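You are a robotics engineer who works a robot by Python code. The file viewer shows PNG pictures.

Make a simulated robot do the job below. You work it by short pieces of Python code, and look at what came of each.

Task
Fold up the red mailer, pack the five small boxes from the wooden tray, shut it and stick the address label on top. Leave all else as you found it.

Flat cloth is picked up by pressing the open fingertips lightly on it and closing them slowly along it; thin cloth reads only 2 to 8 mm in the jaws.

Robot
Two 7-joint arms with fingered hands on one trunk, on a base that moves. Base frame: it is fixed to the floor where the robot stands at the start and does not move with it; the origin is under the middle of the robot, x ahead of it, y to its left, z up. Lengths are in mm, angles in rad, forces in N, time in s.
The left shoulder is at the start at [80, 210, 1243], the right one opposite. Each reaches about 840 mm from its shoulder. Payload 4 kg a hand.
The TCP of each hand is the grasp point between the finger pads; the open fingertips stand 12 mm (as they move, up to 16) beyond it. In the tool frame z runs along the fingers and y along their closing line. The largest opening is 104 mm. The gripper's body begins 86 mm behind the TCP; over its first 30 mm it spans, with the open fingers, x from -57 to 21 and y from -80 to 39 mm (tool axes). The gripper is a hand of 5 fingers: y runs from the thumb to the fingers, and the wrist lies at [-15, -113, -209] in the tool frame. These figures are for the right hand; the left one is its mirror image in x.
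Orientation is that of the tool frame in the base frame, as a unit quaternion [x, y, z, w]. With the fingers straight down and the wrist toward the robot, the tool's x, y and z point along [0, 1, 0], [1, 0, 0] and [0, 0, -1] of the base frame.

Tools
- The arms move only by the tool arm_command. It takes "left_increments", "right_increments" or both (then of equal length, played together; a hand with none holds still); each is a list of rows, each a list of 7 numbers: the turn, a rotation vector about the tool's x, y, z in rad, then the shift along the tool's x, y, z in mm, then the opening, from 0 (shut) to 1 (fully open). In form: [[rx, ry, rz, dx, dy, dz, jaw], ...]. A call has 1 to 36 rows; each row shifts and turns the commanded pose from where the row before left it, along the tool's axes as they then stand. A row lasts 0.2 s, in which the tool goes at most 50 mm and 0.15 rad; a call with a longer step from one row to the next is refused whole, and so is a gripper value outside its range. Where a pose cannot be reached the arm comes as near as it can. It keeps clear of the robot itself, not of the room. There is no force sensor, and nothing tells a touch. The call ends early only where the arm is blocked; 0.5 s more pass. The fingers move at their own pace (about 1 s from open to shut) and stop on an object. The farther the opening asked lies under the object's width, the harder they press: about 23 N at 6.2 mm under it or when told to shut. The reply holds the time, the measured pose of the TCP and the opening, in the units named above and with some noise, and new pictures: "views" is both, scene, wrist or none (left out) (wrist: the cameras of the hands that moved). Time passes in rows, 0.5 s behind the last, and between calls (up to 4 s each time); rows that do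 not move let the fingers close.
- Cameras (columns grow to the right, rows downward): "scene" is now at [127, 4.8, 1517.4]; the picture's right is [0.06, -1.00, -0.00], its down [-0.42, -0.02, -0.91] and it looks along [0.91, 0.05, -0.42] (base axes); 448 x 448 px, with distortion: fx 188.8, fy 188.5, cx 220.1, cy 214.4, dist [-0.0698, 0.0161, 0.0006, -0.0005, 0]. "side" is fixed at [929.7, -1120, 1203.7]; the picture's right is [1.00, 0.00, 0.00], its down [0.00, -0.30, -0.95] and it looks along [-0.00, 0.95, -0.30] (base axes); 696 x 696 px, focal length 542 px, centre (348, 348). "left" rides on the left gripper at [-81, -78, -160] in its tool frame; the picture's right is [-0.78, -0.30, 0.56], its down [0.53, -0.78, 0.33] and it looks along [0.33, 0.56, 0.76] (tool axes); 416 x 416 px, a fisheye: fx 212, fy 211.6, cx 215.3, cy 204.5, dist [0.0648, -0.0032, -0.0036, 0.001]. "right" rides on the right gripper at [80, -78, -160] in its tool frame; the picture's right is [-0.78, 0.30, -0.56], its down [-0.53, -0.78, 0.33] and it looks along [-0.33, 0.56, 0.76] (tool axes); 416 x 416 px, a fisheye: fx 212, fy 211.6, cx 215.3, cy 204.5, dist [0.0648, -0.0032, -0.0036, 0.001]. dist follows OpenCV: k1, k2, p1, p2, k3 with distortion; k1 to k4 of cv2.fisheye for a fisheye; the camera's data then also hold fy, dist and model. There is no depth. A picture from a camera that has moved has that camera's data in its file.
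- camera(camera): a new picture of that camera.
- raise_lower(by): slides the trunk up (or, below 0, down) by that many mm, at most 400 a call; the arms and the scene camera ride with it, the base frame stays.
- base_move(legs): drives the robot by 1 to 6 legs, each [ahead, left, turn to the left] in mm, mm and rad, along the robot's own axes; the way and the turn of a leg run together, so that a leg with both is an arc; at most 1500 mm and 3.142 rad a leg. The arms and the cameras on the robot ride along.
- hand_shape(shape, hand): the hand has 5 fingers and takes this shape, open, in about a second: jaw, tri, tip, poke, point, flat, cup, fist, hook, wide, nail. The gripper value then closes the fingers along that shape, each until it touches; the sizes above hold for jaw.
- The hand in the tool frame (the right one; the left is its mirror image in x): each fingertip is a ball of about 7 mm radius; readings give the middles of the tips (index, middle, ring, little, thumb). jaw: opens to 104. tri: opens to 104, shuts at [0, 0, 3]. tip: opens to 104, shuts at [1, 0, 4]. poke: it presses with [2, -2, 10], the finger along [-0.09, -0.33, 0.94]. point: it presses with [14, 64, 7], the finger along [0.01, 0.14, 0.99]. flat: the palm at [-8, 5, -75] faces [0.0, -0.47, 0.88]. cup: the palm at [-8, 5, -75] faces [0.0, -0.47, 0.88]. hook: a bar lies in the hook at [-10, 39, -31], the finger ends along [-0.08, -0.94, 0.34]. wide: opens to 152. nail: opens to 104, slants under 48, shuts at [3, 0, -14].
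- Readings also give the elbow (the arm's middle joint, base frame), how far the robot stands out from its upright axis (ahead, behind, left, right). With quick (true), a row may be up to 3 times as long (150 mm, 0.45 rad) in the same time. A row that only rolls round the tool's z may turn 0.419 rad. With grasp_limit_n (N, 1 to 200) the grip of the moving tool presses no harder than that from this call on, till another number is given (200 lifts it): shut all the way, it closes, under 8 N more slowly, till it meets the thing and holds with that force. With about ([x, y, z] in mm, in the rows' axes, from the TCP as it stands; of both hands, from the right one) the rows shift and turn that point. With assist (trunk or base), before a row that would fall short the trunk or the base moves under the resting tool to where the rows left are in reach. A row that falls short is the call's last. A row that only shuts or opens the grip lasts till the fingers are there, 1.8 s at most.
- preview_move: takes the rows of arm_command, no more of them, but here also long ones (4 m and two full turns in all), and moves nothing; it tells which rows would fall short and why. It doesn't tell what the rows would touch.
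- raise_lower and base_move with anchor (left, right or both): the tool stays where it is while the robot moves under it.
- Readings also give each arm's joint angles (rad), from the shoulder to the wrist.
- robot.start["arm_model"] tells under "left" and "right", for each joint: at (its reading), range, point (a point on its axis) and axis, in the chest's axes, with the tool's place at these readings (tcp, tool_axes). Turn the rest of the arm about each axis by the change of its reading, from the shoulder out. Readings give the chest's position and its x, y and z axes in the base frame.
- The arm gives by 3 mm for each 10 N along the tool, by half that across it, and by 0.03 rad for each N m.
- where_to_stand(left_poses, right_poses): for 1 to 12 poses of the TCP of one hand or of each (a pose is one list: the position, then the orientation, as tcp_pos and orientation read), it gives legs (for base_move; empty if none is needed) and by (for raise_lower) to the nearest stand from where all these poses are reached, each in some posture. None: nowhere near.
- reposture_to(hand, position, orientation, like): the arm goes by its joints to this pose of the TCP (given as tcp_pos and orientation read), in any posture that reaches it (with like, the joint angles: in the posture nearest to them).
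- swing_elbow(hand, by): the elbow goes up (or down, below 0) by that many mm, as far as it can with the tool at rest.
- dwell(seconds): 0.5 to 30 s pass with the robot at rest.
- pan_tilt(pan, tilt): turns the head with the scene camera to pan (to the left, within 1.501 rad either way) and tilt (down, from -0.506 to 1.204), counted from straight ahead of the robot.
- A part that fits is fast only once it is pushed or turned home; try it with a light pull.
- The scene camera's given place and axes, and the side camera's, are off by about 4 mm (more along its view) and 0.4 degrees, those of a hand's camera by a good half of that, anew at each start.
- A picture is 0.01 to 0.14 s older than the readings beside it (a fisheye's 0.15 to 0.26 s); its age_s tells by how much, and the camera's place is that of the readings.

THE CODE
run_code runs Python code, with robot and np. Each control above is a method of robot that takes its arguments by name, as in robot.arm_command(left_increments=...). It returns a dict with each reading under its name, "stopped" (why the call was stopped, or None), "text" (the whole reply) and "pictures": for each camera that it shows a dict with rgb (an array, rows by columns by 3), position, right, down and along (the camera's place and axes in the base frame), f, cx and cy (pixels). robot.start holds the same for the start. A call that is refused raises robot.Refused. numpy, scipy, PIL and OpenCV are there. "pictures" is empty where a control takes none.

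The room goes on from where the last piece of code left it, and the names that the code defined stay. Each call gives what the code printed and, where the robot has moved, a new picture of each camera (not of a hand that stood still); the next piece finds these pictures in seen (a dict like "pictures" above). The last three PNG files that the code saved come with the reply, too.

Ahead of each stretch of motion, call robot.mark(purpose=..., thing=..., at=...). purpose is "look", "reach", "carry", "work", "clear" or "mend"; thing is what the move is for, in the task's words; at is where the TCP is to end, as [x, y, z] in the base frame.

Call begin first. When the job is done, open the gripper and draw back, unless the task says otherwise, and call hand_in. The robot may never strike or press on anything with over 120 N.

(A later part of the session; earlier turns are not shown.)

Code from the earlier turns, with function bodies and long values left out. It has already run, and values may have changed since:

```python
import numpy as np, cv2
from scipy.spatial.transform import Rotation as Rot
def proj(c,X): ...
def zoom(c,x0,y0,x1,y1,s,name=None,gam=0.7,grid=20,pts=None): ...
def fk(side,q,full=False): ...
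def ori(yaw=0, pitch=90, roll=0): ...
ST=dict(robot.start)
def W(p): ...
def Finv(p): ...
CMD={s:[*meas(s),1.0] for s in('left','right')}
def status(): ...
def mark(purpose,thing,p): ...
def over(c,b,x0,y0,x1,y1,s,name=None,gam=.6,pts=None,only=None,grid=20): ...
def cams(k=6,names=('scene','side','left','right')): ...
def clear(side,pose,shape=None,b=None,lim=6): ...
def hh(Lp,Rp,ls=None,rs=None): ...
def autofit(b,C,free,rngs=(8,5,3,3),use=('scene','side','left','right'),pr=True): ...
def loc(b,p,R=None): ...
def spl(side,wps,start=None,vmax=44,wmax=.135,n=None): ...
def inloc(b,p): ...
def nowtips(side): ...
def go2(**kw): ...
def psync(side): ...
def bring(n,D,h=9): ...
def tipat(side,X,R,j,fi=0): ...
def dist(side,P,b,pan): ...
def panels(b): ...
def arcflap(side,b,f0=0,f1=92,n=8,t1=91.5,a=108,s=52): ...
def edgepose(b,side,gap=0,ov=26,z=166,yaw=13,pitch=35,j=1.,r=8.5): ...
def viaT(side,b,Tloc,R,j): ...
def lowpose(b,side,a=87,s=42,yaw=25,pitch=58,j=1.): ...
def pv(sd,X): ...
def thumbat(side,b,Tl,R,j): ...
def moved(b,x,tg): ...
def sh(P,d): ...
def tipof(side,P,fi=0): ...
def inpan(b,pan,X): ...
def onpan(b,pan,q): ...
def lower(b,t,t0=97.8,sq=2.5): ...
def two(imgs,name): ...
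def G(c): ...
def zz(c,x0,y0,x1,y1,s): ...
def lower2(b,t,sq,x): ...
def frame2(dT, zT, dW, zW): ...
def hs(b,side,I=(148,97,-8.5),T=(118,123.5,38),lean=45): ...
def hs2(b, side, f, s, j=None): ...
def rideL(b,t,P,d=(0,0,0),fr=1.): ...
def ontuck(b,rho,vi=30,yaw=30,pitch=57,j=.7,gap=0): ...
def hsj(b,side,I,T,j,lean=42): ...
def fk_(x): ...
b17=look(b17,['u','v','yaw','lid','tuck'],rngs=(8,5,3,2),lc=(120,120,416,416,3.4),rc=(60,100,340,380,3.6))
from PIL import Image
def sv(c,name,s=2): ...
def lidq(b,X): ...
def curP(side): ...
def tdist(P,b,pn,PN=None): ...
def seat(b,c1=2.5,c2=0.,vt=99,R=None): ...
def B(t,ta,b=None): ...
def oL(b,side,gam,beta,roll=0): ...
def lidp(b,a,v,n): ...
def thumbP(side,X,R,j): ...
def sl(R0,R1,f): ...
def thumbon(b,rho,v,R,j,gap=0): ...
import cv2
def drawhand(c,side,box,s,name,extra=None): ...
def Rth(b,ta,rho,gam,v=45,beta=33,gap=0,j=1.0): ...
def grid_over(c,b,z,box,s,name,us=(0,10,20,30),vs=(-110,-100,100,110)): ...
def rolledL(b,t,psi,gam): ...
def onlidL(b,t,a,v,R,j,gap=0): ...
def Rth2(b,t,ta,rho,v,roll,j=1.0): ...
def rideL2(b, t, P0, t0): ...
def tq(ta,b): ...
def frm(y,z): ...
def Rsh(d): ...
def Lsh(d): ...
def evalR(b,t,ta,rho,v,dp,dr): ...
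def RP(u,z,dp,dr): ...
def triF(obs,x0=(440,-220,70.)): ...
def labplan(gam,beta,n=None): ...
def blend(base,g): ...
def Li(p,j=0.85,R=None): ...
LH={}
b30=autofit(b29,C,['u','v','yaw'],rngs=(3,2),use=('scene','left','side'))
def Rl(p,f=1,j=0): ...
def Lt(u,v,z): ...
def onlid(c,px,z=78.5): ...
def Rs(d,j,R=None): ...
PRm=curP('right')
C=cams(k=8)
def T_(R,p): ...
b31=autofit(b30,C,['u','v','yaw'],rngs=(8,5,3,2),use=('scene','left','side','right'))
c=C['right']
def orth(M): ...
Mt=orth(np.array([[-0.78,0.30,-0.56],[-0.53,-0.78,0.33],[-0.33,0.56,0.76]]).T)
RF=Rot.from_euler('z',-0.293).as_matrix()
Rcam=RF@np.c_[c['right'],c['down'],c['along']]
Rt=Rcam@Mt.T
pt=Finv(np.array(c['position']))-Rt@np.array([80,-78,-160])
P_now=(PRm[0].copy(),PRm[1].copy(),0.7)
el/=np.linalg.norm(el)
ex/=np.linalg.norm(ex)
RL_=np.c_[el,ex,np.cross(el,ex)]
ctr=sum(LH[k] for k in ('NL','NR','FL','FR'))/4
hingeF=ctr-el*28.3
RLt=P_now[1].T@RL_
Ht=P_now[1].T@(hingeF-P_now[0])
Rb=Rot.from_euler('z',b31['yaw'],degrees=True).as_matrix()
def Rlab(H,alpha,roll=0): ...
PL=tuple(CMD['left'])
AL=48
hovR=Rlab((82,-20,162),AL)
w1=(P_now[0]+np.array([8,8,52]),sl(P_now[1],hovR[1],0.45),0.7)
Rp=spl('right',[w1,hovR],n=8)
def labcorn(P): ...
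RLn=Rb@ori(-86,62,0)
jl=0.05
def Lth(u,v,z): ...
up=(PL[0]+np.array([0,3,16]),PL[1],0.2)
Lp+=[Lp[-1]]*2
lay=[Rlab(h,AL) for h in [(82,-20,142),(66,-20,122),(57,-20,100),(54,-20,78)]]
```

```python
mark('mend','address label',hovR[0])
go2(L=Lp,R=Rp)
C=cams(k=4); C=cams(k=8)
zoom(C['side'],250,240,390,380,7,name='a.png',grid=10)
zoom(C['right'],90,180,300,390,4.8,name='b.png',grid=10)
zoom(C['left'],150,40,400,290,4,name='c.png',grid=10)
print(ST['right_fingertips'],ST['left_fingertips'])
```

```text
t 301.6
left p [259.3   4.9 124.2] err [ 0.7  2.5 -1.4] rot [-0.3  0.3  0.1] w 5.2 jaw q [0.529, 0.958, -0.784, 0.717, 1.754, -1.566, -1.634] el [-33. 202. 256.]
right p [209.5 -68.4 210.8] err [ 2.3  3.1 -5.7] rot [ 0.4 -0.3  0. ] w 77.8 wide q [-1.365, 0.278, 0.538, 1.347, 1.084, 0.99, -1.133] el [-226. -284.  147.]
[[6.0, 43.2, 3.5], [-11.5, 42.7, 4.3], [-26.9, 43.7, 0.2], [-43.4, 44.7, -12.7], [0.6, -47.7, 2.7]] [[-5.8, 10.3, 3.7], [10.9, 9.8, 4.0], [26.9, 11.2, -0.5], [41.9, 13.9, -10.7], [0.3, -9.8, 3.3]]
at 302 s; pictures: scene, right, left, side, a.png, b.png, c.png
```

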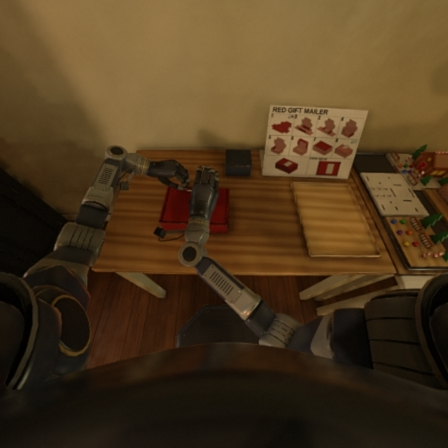

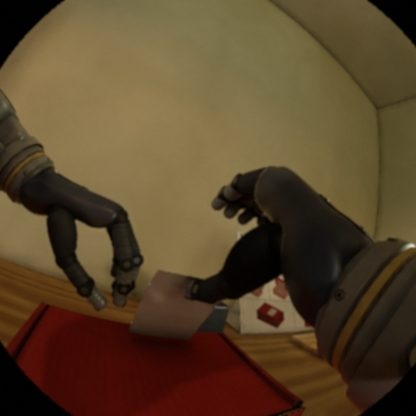

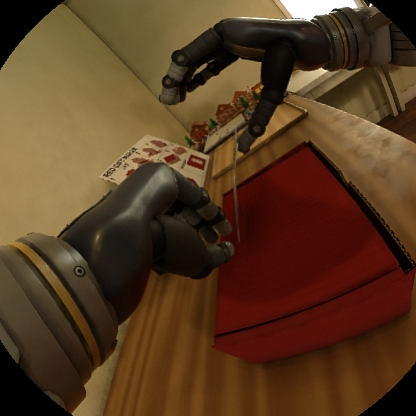

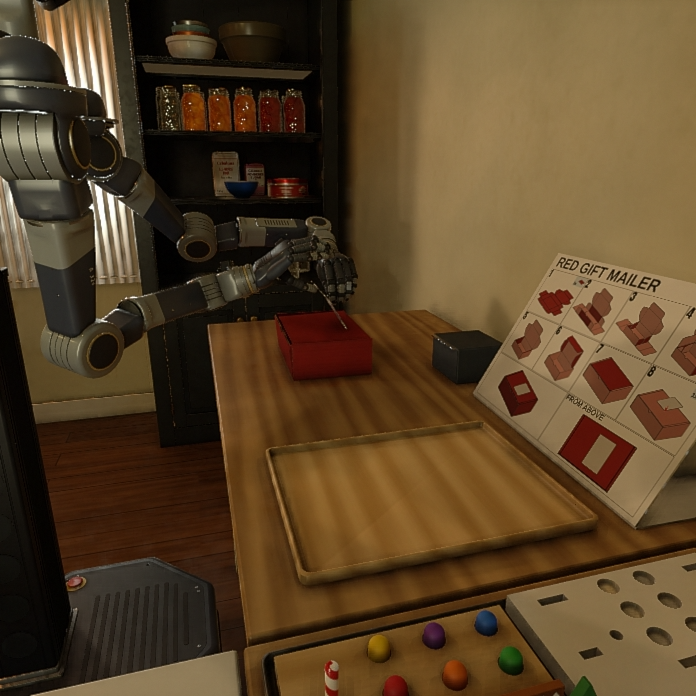

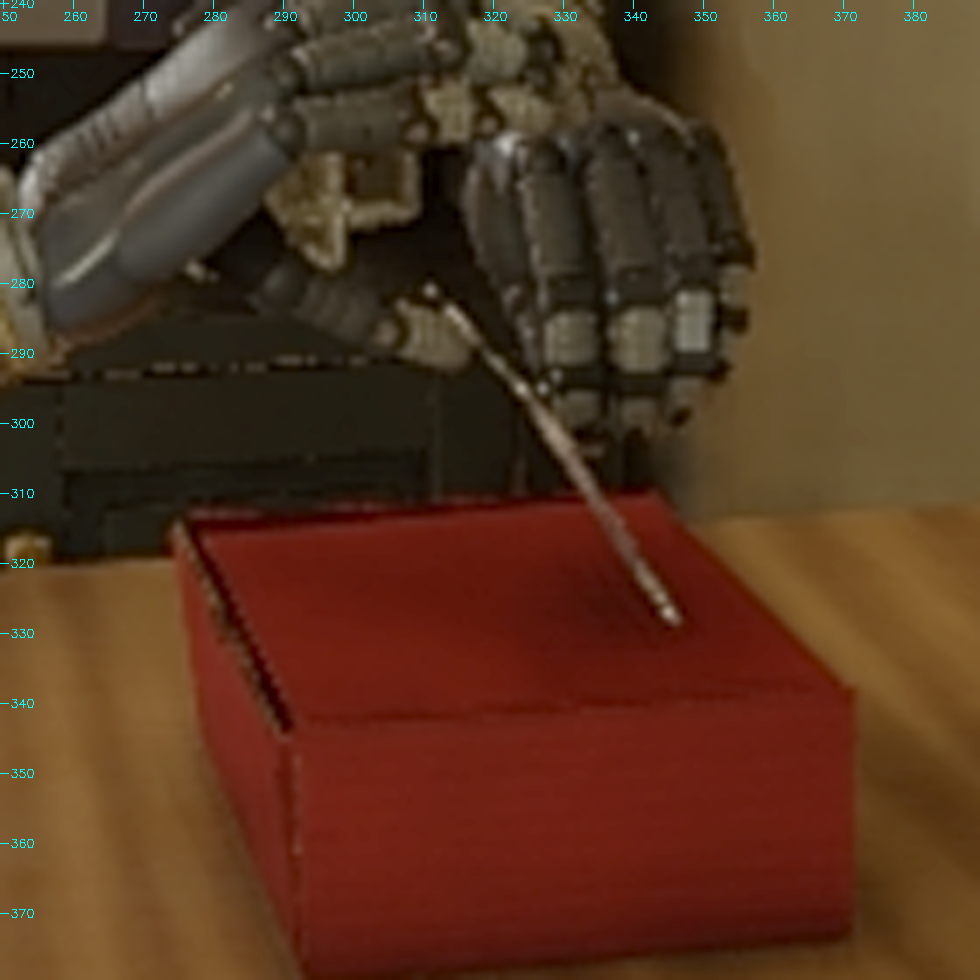

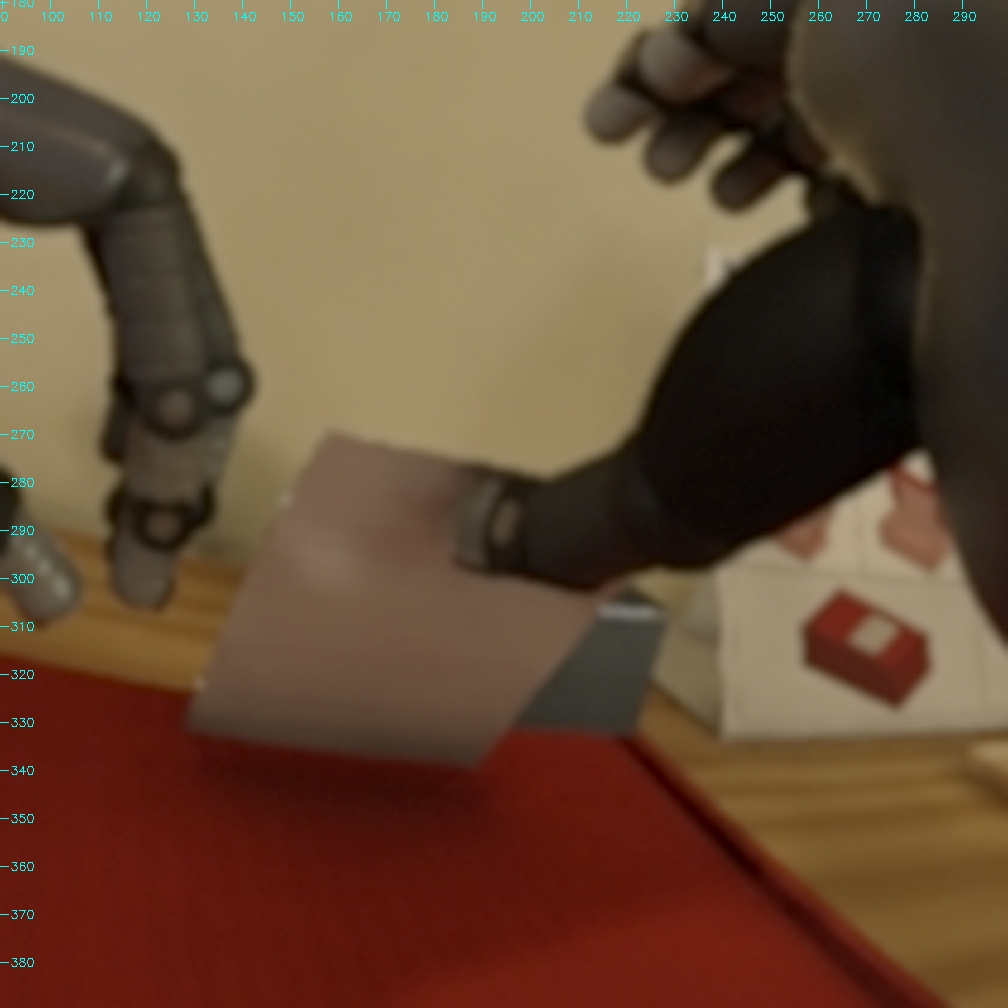

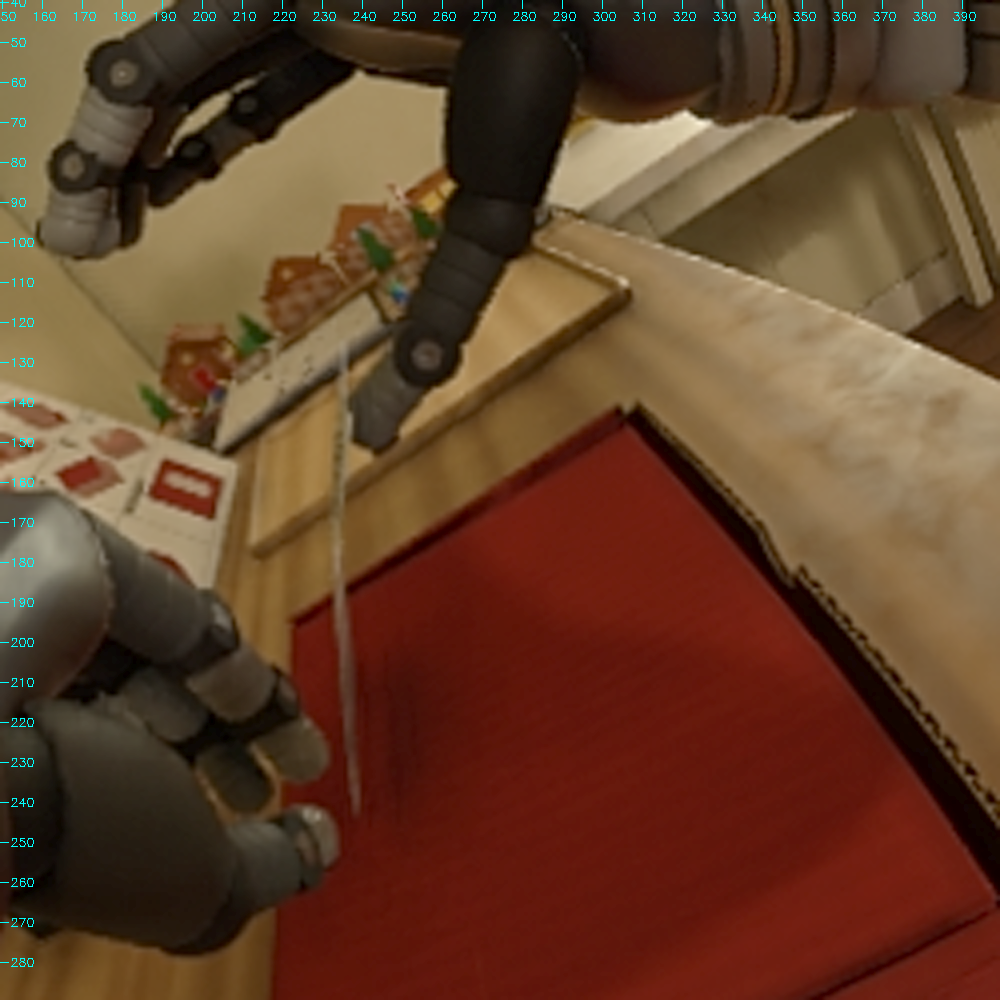

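```python
b31=autofit(b31,C,['u','v','yaw'],rngs=(3,2),use=('scene','left','side','right'))
PRm=curP('right')
obs={'NL':[('right',(158.3,269.3)),('side',(310.7,280.7))],'FL':[('right',(128,331)),('left',(238.7,243.5))],'FR':[('right',(189.3,340)),('side',(346.5,329))],'TH':[('right',(191,288)),('side',(313.3,288.7)),('left',(243.5,145))]}
for k,o_ in obs.items():
    X,f=triF([(C[c],p) for c,p in o_],x0=(250,-50,120.)); LH[k]=inloc(b31,X); print(k,LH[k],f)
Hn=inloc(b31,PRm[0]+PRm[1]@Ht); print('hinge by model',Hn,'thumb by reading',inloc(b31,PRm[0]+PRm[1]@np.array(ST['right_fingertips'][4])))
```

```text
{'u': '134.6±0.3', 'v': '-38.8±0.4', 'yaw': '-2.6±0.2'} {'scene': 162, 'left': 91, 'side': 195, 'right': 62} med 0.51
NL [ 64.8  18.2 175.7] [-0.   0.1  0.1 -0.3]
FL [130.7  19.   83.5] [-0.  0. -0. -0.]
FR [128.1 -56.4  81.8] [ 0.   0.2  0.1 -0.2]
TH [ 65.7 -13.5 164.6] [-0.4  0.9  0.6 -0.5 -0.5 -0.8]
hinge by model [ 83.3 -17.1 156.3] thumb by reading [ 62.7 -14.4 166.5]
at 302 s; pictures: none, as the robot has not moved
```

```python
psync('left'); psync('right')
PR=tuple(CMD['right']); Rb=Rot.from_euler('z',b31['yaw'],degrees=True).as_matrix()
H0=np.array([84.,-18.7,154.5])
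def Rh(u,z,v=-20): return (PR[0]+Rb@(np.array([u,v,z])-H0),PR[1],0.7)
Rp=[Rh(93,155.5),Rh(93,150),Rh(83,142),Rh(73,131.5),Rh(64.5,118),Rh(59,104),Rh(56,92),Rh(54.8,83),Rh(54.5,78)]
PL=tuple(CMD['left'])
Lp=[PL]*5+spl('left',[Lth(123,25,113),Lth(125,2,95)],n=4)
hh(Lp,Rp); print(clear('right',Rp[-1],'jaw',b31,lim=10))
a1=pv('left',Lp); a2=pv('right',Rp); print(a1,a2)
assert 'every row' in a1 and 'every row' in a2
mark('mend','address label',Rp[-1][0])
go2(L=Lp,R=Rp)
C=cams(k=6)
zoom(C['side'],250,260,390,390,7,name='a.png',grid=10)
zoom(C['right'],90,180,300,390,4.8,name='b.png',grid=10)
zoom(C['left'],150,100,400,350,4,name='c.png',grid=10)
```

```text
hand-hand (45, 8, 'f0p', 'f0tip')
{'lid': ('thtip', 8)}
every row is in reach every row is in reach
t 304.2
left p [258.  -50.1 102. ] err [-1.7  0.5 -0.6] rot [-0.2  0.2  0.1] w 5.2 jaw q [0.449, 0.909, -0.819, 0.742, 1.761, -1.445, -1.618] el [-31. 182. 246.]
right p [181.2 -67.6 134.9] err [1.3 0.7 0.6] rot [ 0.2 -0.3 -0. ] w 73.1 wide q [-1.396, 0.223, 0.49, 1.147, 1.028, 1.173, -0.922] el [-232. -300.  141.]
at 304 s; pictures: scene, right, left, side, a.png, b.png, c.png
```

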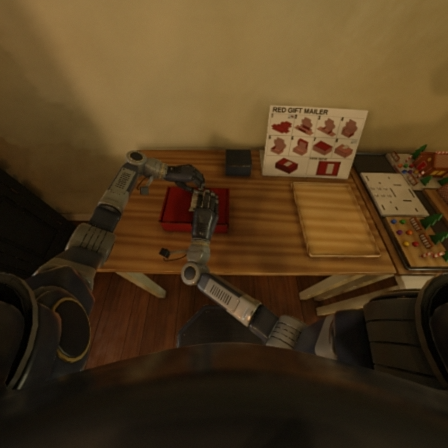

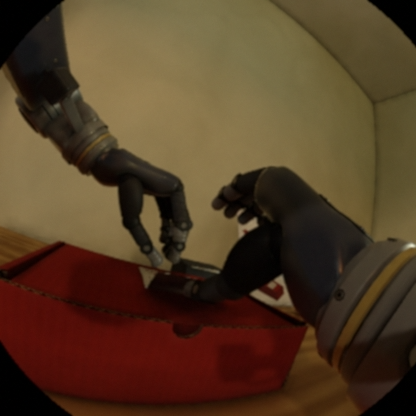

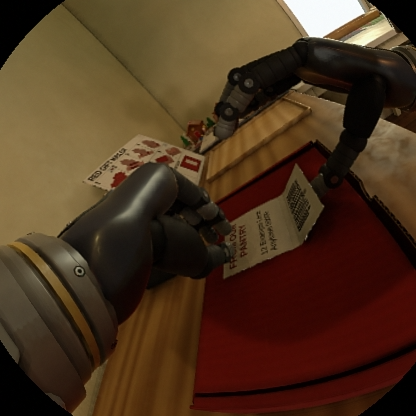

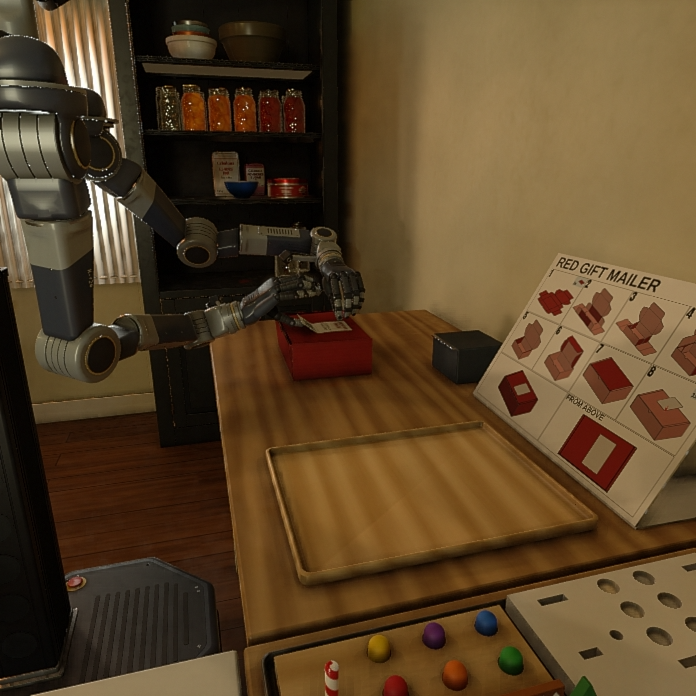

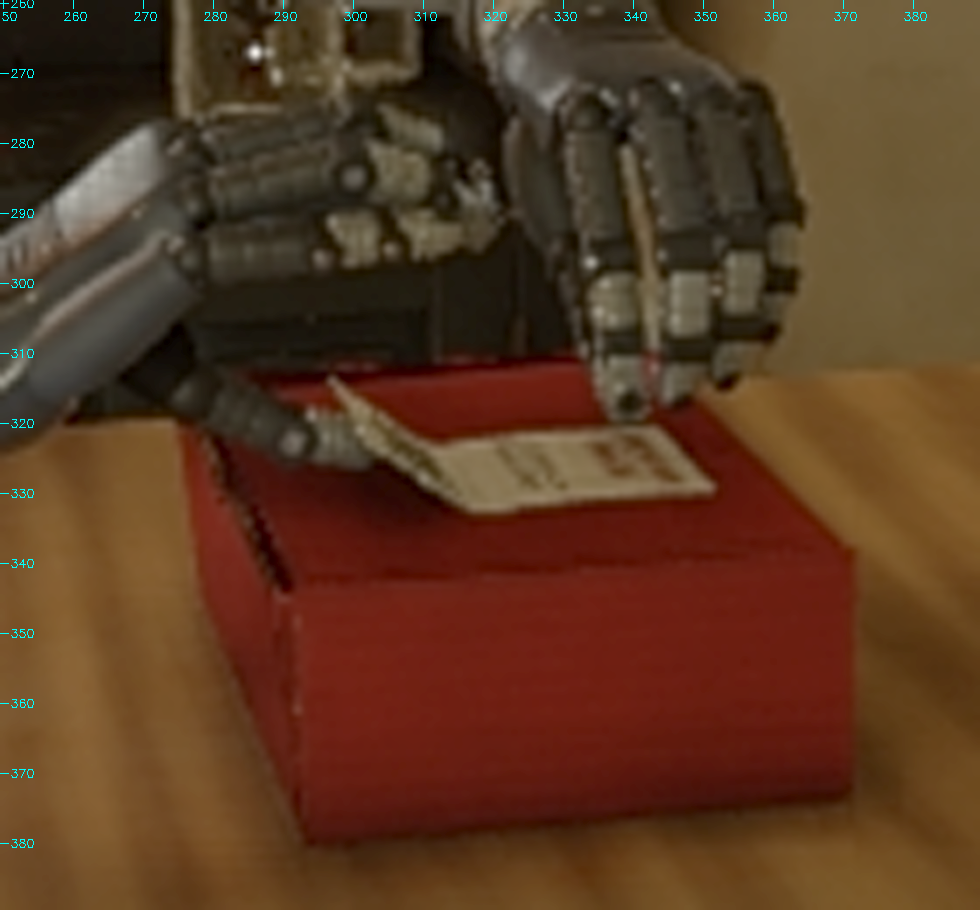

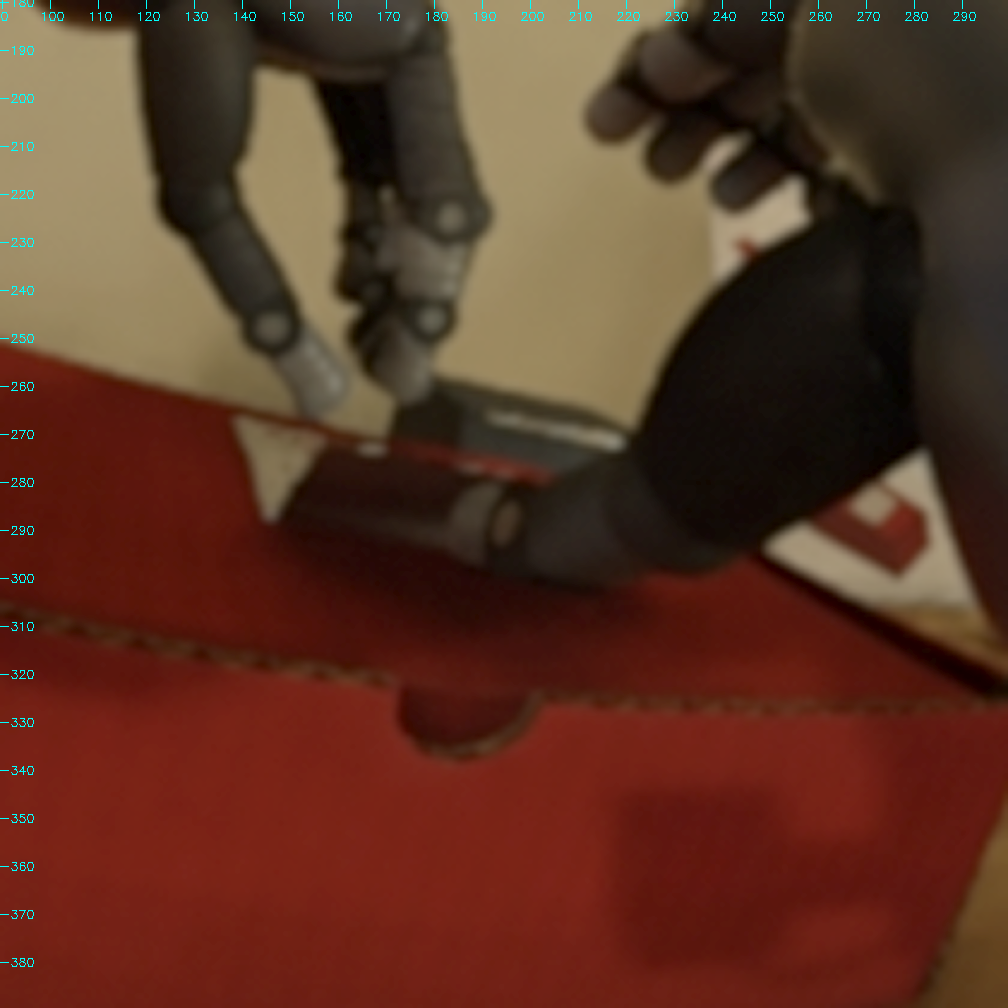

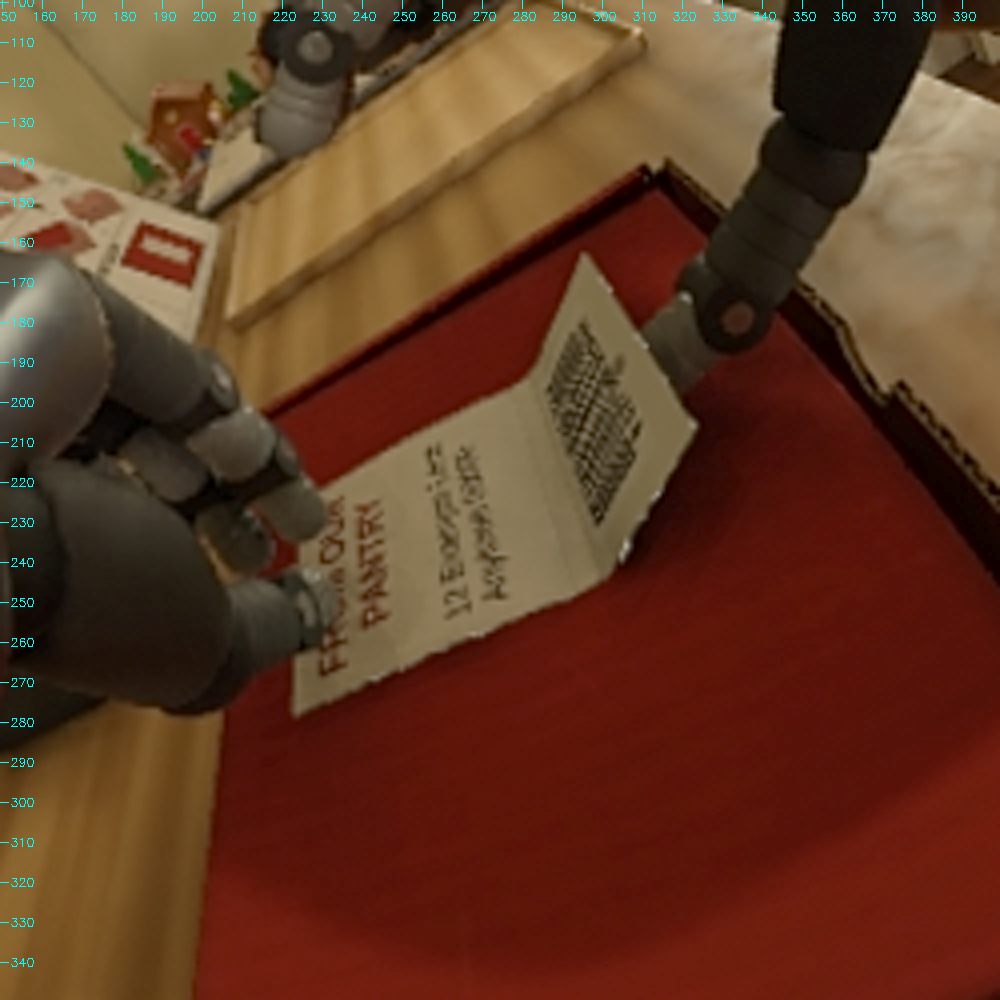

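```python
from scipy.ndimage import map_coordinates as mc
def lidview(c,b,name,ur=(-10,175),vr=(-135,135),s=4,z=lambda u:75.3+u*0.021,lo=None,hi=None):
    us=np.arange(ur[1],ur[0],-1/s); vs=np.arange(vr[1],vr[0],-1/s)
    U,V=np.meshgrid(us,vs,indexing='ij'); Rb_=Rot.from_euler('z',b['yaw'],degrees=True).as_matrix()
    X=np.stack([U,V,z(U)],-1).reshape(-1,3)@Rb_.T+np.array([b['u'],b['v'],0])
    Xw=X@Rot.from_euler('z',0.293).as_matrix().T+W(np.zeros(3))
    q=np.array(proj(c,Xw)); im=np.stack([mc(np.asarray(c['rgb'])[...,k].astype(float),[q[:,1],q[:,0]],order=3) for k in range(3)],-1).reshape(len(us),len(vs),3)
    if lo is None: im=np.clip(im/255*1.3,0,1)**0.7*255
    else: im=np.clip((im.mean(2,keepdims=True)-lo)/(hi-lo),0,1).repeat(3,2)*255
    im=np.ascontiguousarray(im.astype('uint8'))
    for u in range((ur[0]//20+1)*20,ur[1],20): cv2.putText(im,str(u),(0,int((ur[1]-u)*s)+4),0,0.45,(0,255,255),1); cv2.line(im,(30,int((ur[1]-u)*s)),(40,int((ur[1]-u)*s)),(0,255,255),1)
    for v in range((vr[0]//20+1)*20,vr[1],20): cv2.putText(im,str(v),(int((vr[1]-v)*s)-12,12),0,0.45,(0,255,255),1); cv2.line(im,(int((vr[1]-v)*s),14),(int((vr[1]-v)*s),24),(0,255,255),1)
    Image.fromarray(im).save(name)
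C=cams(k=24,names=('left','side'))
lidview(C['left'],b31,'a.png')
g_=np.asarray(C['left']['rgb']).astype(float).mean(2); print(g_[245,285],g_[255,255],g_[225,290])
lidview(C['left'],b31,'b.png',ur=(0,150),vr=(-75,35),s=7,lo=g_[255,255]-22,hi=g_[255,255]+22)
```

```text
85.66666666666667 83.0 72.0
at 304 s; pictures: a.png, b.png
```

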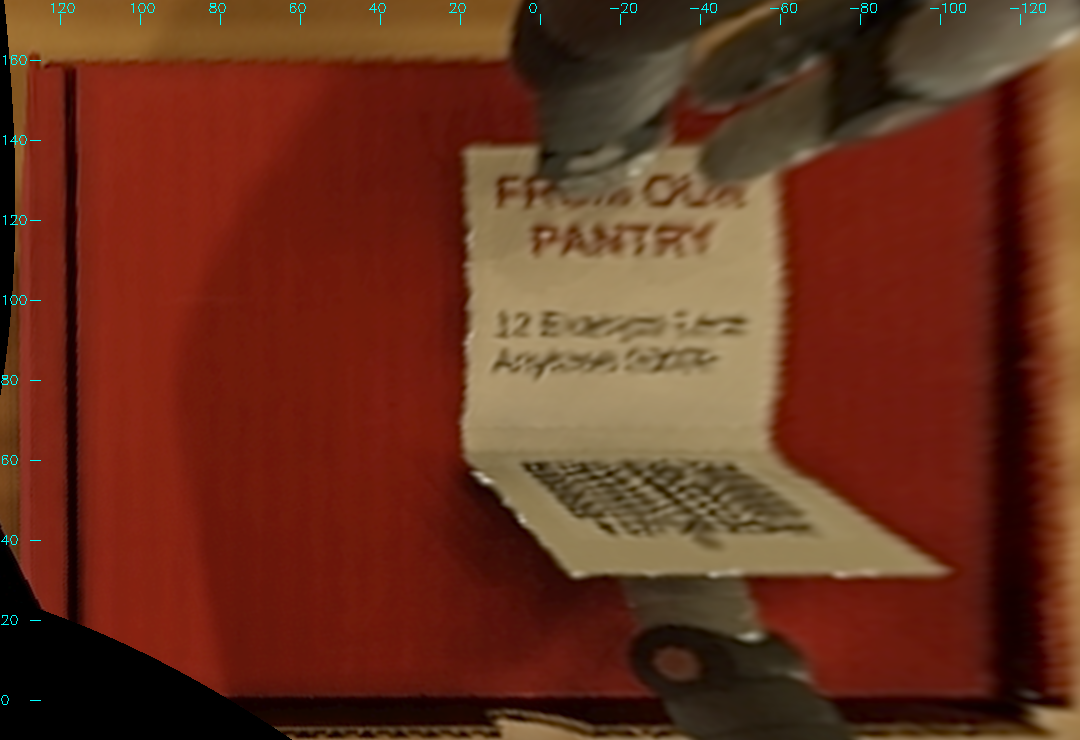

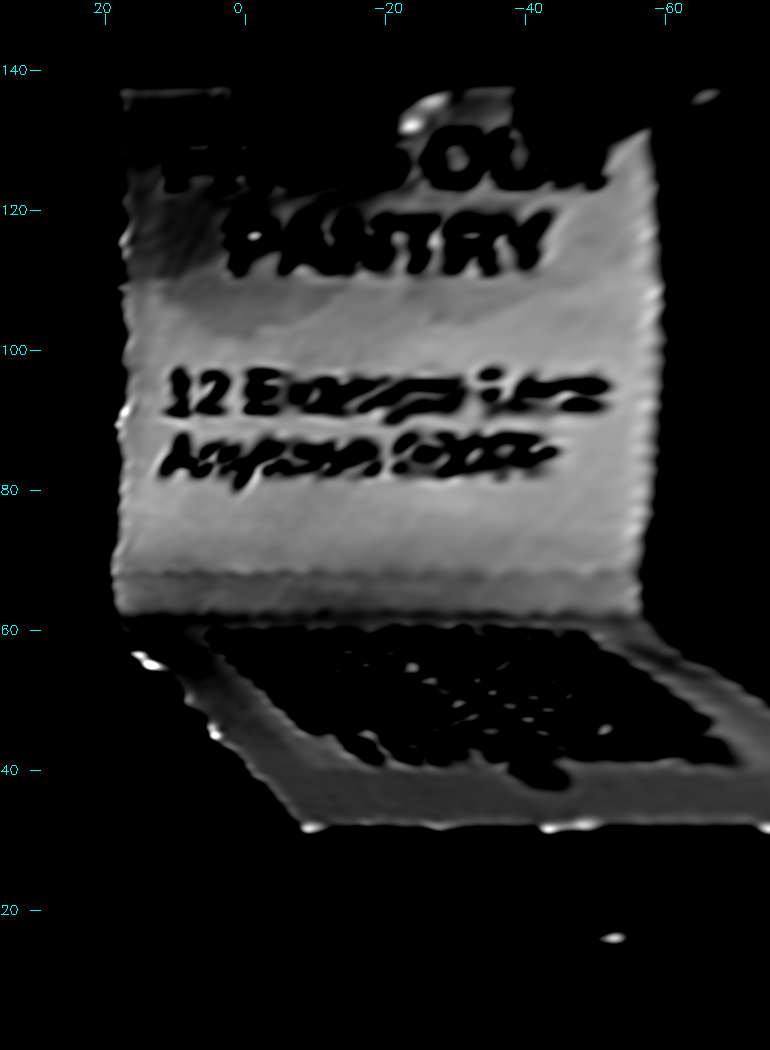

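```python
psync('left')
vv=-8
Lp=[Lth(128,vv,86),Lth(128,vv,80),Lth(128,vv,80),Lth(128,vv,80),Lth(122,vv,93),Lth(104,vv,93),Lth(100,vv,84),Lth(100,vv,79.5),Lth(100,vv,79.5),Lth(100,vv,79.5),Lth(94,vv,93),Lth(76,vv,93),Lth(72,vv,83),Lth(72,vv,77),Lth(72,vv,77),Lth(72,vv,77)]
hh(Lp,[tuple(CMD['right'])]*len(Lp))
a1=pv('left',Lp); print(a1); assert 'every row' in a1
mark('work','address label',Lp[-1][0])
go2(L=Lp)
C=cams(k=8)
zoom(C['side'],250,260,390,390,7,name='a.png',grid=10)
zoom(C['right'],110,220,250,340,7,name='b.png',grid=10)
zoom(C['left'],170,140,350,320,5.5,name='c.png',grid=10)
print(ST['right_fingertips'],ST['left_fingertips'])
```

```text
hand-hand (6, 11, 'f0p', 'f0tip')
every row is in reach
t 307.9
left p [205.5 -56.9  90.9] err [-0.8  1.2  6.3] rot [-0.6  0.4  0.1] w 4.4 jaw q [0.597, 0.735, -0.876, 1.03, 1.681, -1.424, -1.531] el [-81. 186. 209.]
right p [181.2 -68.6 135.8] err [ 1.3 -0.2  1.5] rot [ 0.2 -0.3 -0. ] w 72.3 wide q [-1.395, 0.225, 0.492, 1.145, 1.028, 1.171, -0.92] el [-232. -300.  141.]
[[6.0, 43.2, 3.5], [-11.5, 42.7, 4.3], [-26.9, 43.7, 0.2], [-43.4, 44.7, -12.7], [0.1, -47.5, 2.2]] [[-5.8, 10.3, 3.7], [10.9, 9.8, 4.0], [26.9, 11.2, -0.5], [41.9, 13.9, -10.7], [0.2, -4.8, 1.3]]
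at 308 s; pictures: scene, left, side, a.png, b.png, c.png
```

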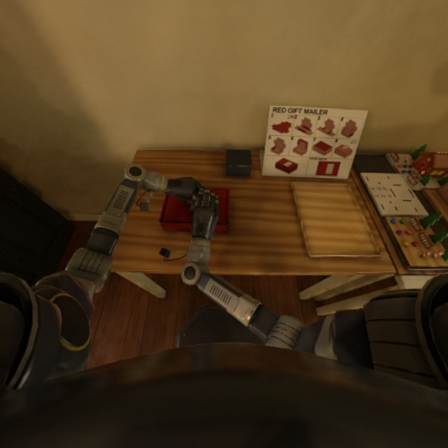

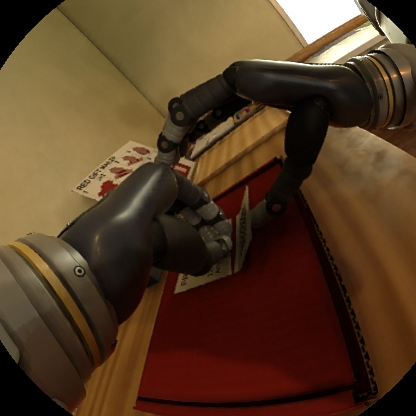

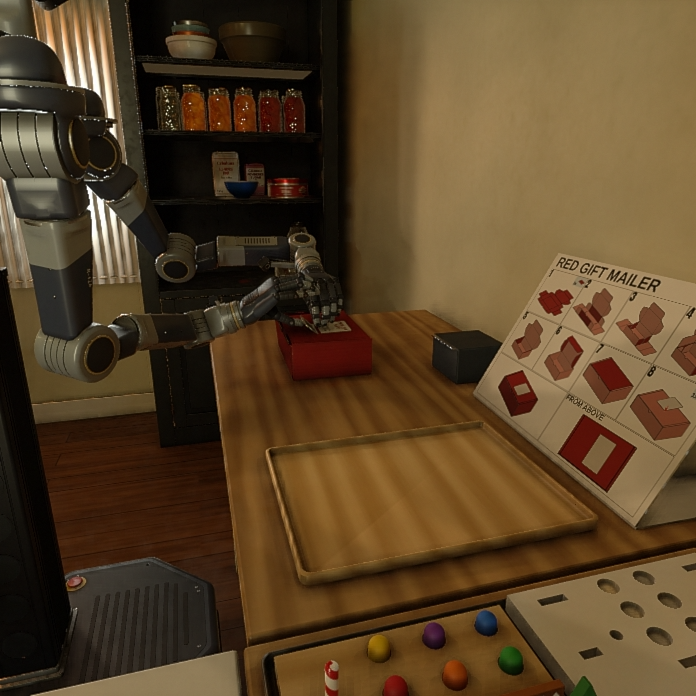

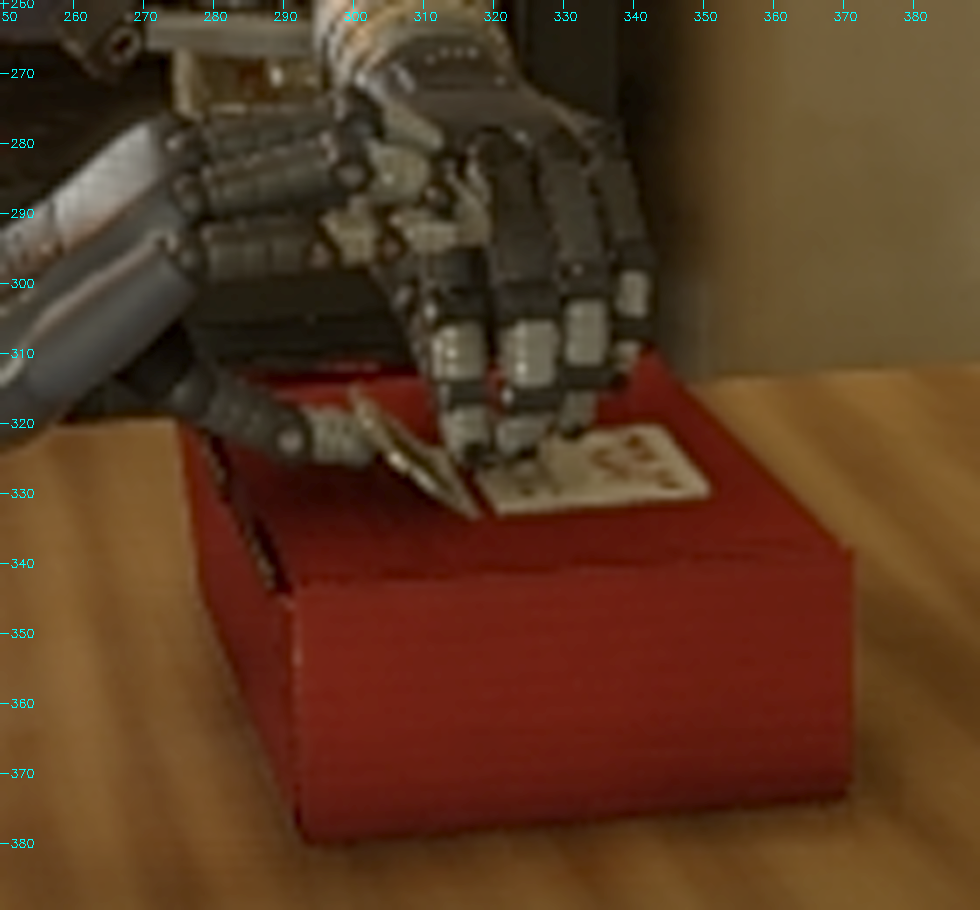

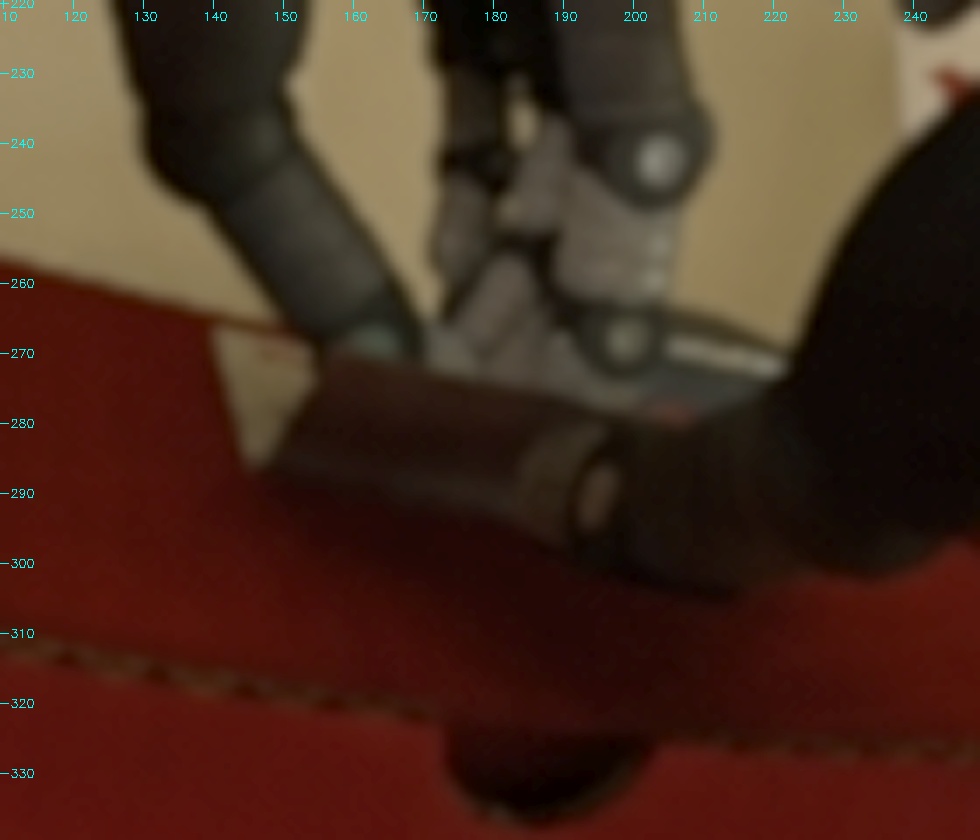

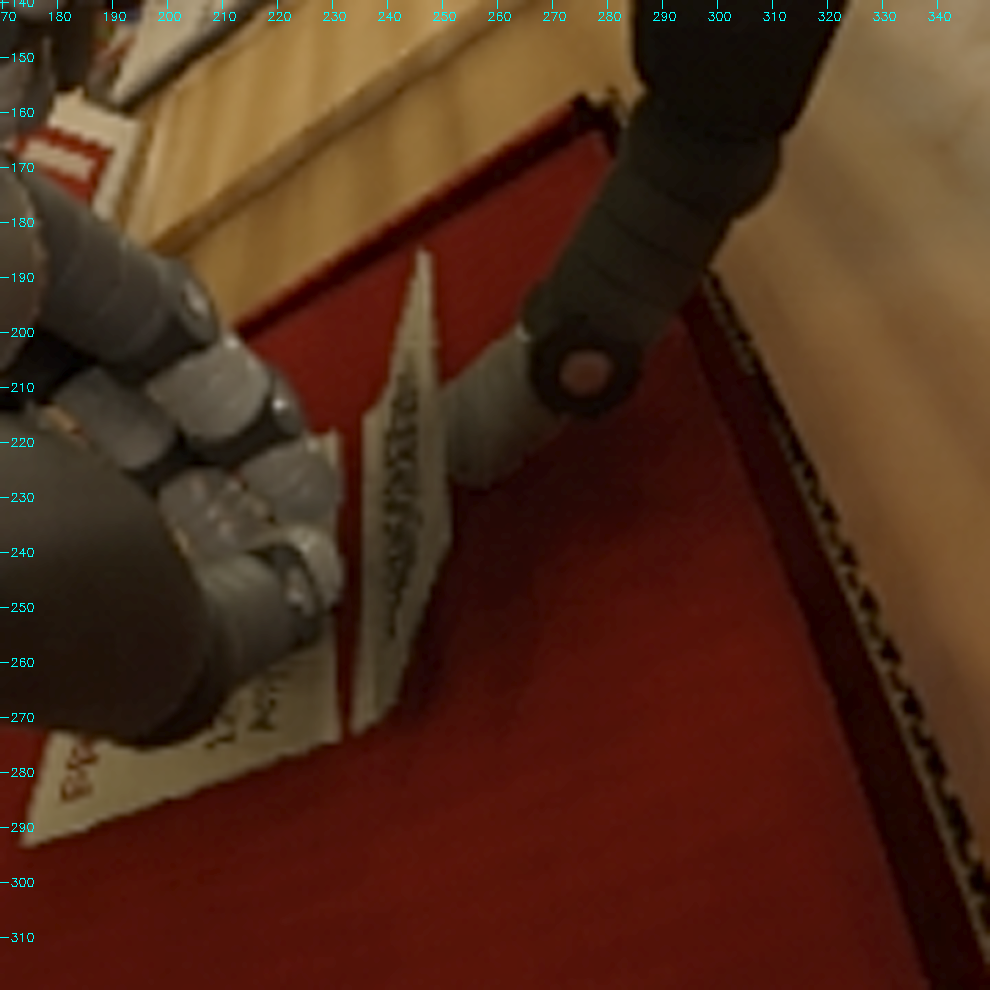

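```python
np.set_printoptions(precision=2,suppress=True)
C=cams(4)
status()
from PIL import Image
for k in C: print(k, C[k].keys() if isinstance(C[k],dict) else type(C[k]))
zoom(C['left'],0,0,416,416,2.2,name='a.png',grid=None) if False else None
def sv(c,name,x0=0,y0=0,x1=None,y1=None,s=2,gam=0.8):
    im=np.asarray(c['rgb']).astype(float)
    h,w=im.shape[:2]
    x1=x1 or w; y1=y1 or h
    im=im[y0:y1,x0:x1]
    im=(np.clip(im/255,0,1)**gam*255).astype(np.uint8)
    Image.fromarray(im).resize((int((x1-x0)*s),int((y1-y0)*s)),Image.BICUBIC).save(name)
sv(C['left'],'a.png',s=2.3); sv(C['right'],'b.png',s=2.3); sv(C['scene'],'c.png',140,200,330,390,s=5)
```

```text
left p [205.5 -56.9  90.9] err [-0.8  1.2  6.3] rot [-0.6  0.4  0.1] w 4.4 jaw q [0.597, 0.735, -0.876, 1.03, 1.681, -1.424, -1.531] el [-81. 186. 209.]
right p [181.2 -68.6 135.8] err [ 1.3 -0.2  1.5] rot [ 0.2 -0.3 -0. ] w 72.3 wide q [-1.395, 0.225, 0.492, 1.145, 1.028, 1.171, -0.92] el [-232. -300.  141.]
scene dict_keys(['position', 'right', 'down', 'along', 'f', 'cx', 'cy', 'fy', 'dist', 'model', 'age_s', 'rgb'])
side dict_keys(['position', 'right', 'down', 'along', 'f', 'cx', 'cy', 'age_s', 'rgb'])
left dict_keys(['position', 'right', 'down', 'along', 'f', 'cx', 'cy', 'fy', 'dist', 'model', 'age_s', 'rgb'])
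right dict_keys(['position', 'right', 'down', 'along', 'f', 'cx', 'cy', 'fy', 'dist', 'model', 'age_s', 'rgb'])
at 308 s; pictures: a.png, b.png, c.png
```

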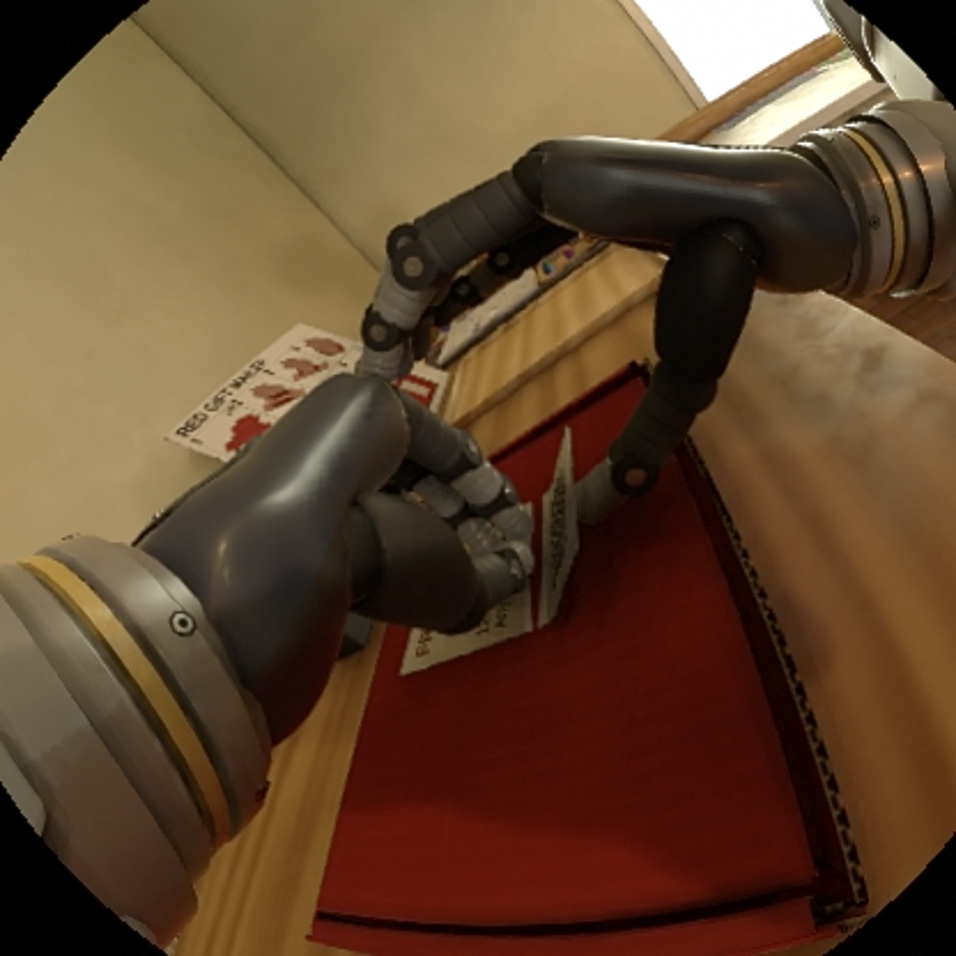

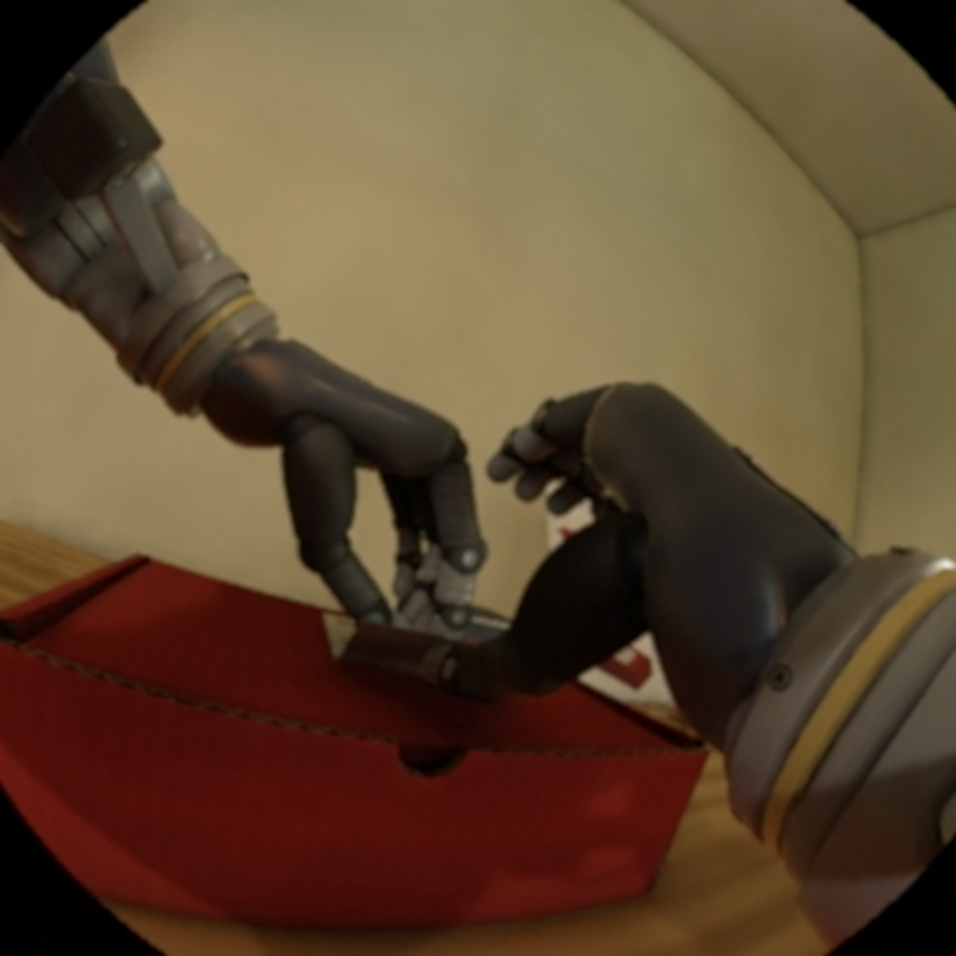

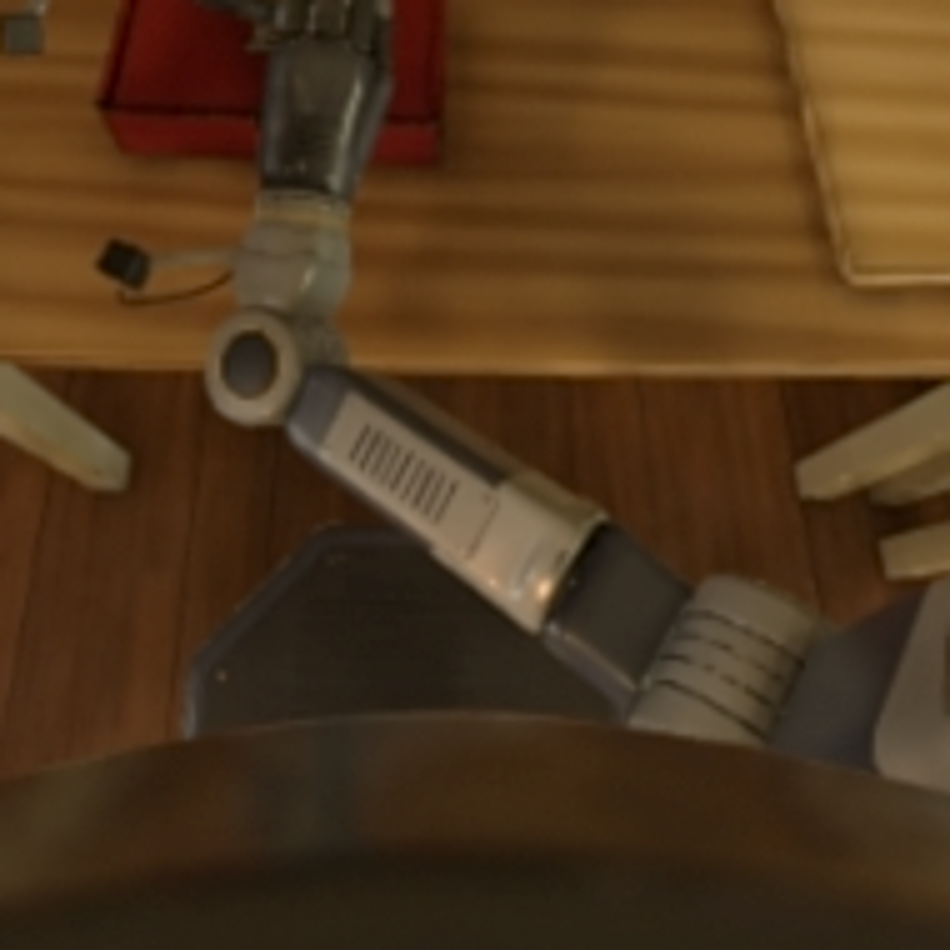

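```python
sv(C['left'],'a.png',160,160,310,310,s=6.4,gam=0.65); sv(C['right'],'b.png',120,220,270,370,s=6.4,gam=0.6)
sd=C['side']; 
sv(sd,'c.png',s=1.4)
print(nowtips('right')); print(nowtips('left'))
```

```text
[[ 198.72  -72.91  175.  ]
 [ 197.93  -89.38  171.  ]
 [ 193.31 -104.7   169.  ]
 [ 180.83 -121.83  171.  ]
 [ 166.95  -57.06   92.  ]]
[[201.79 -69.66  86.  ]
 [218.55 -69.49  86.  ]
 [234.65 -68.08  91.  ]
 [249.4  -64.18 102.  ]
 [207.08 -55.58  81.  ]]
at 308 s; pictures: scene, side, a.png, b.png, c.png
```

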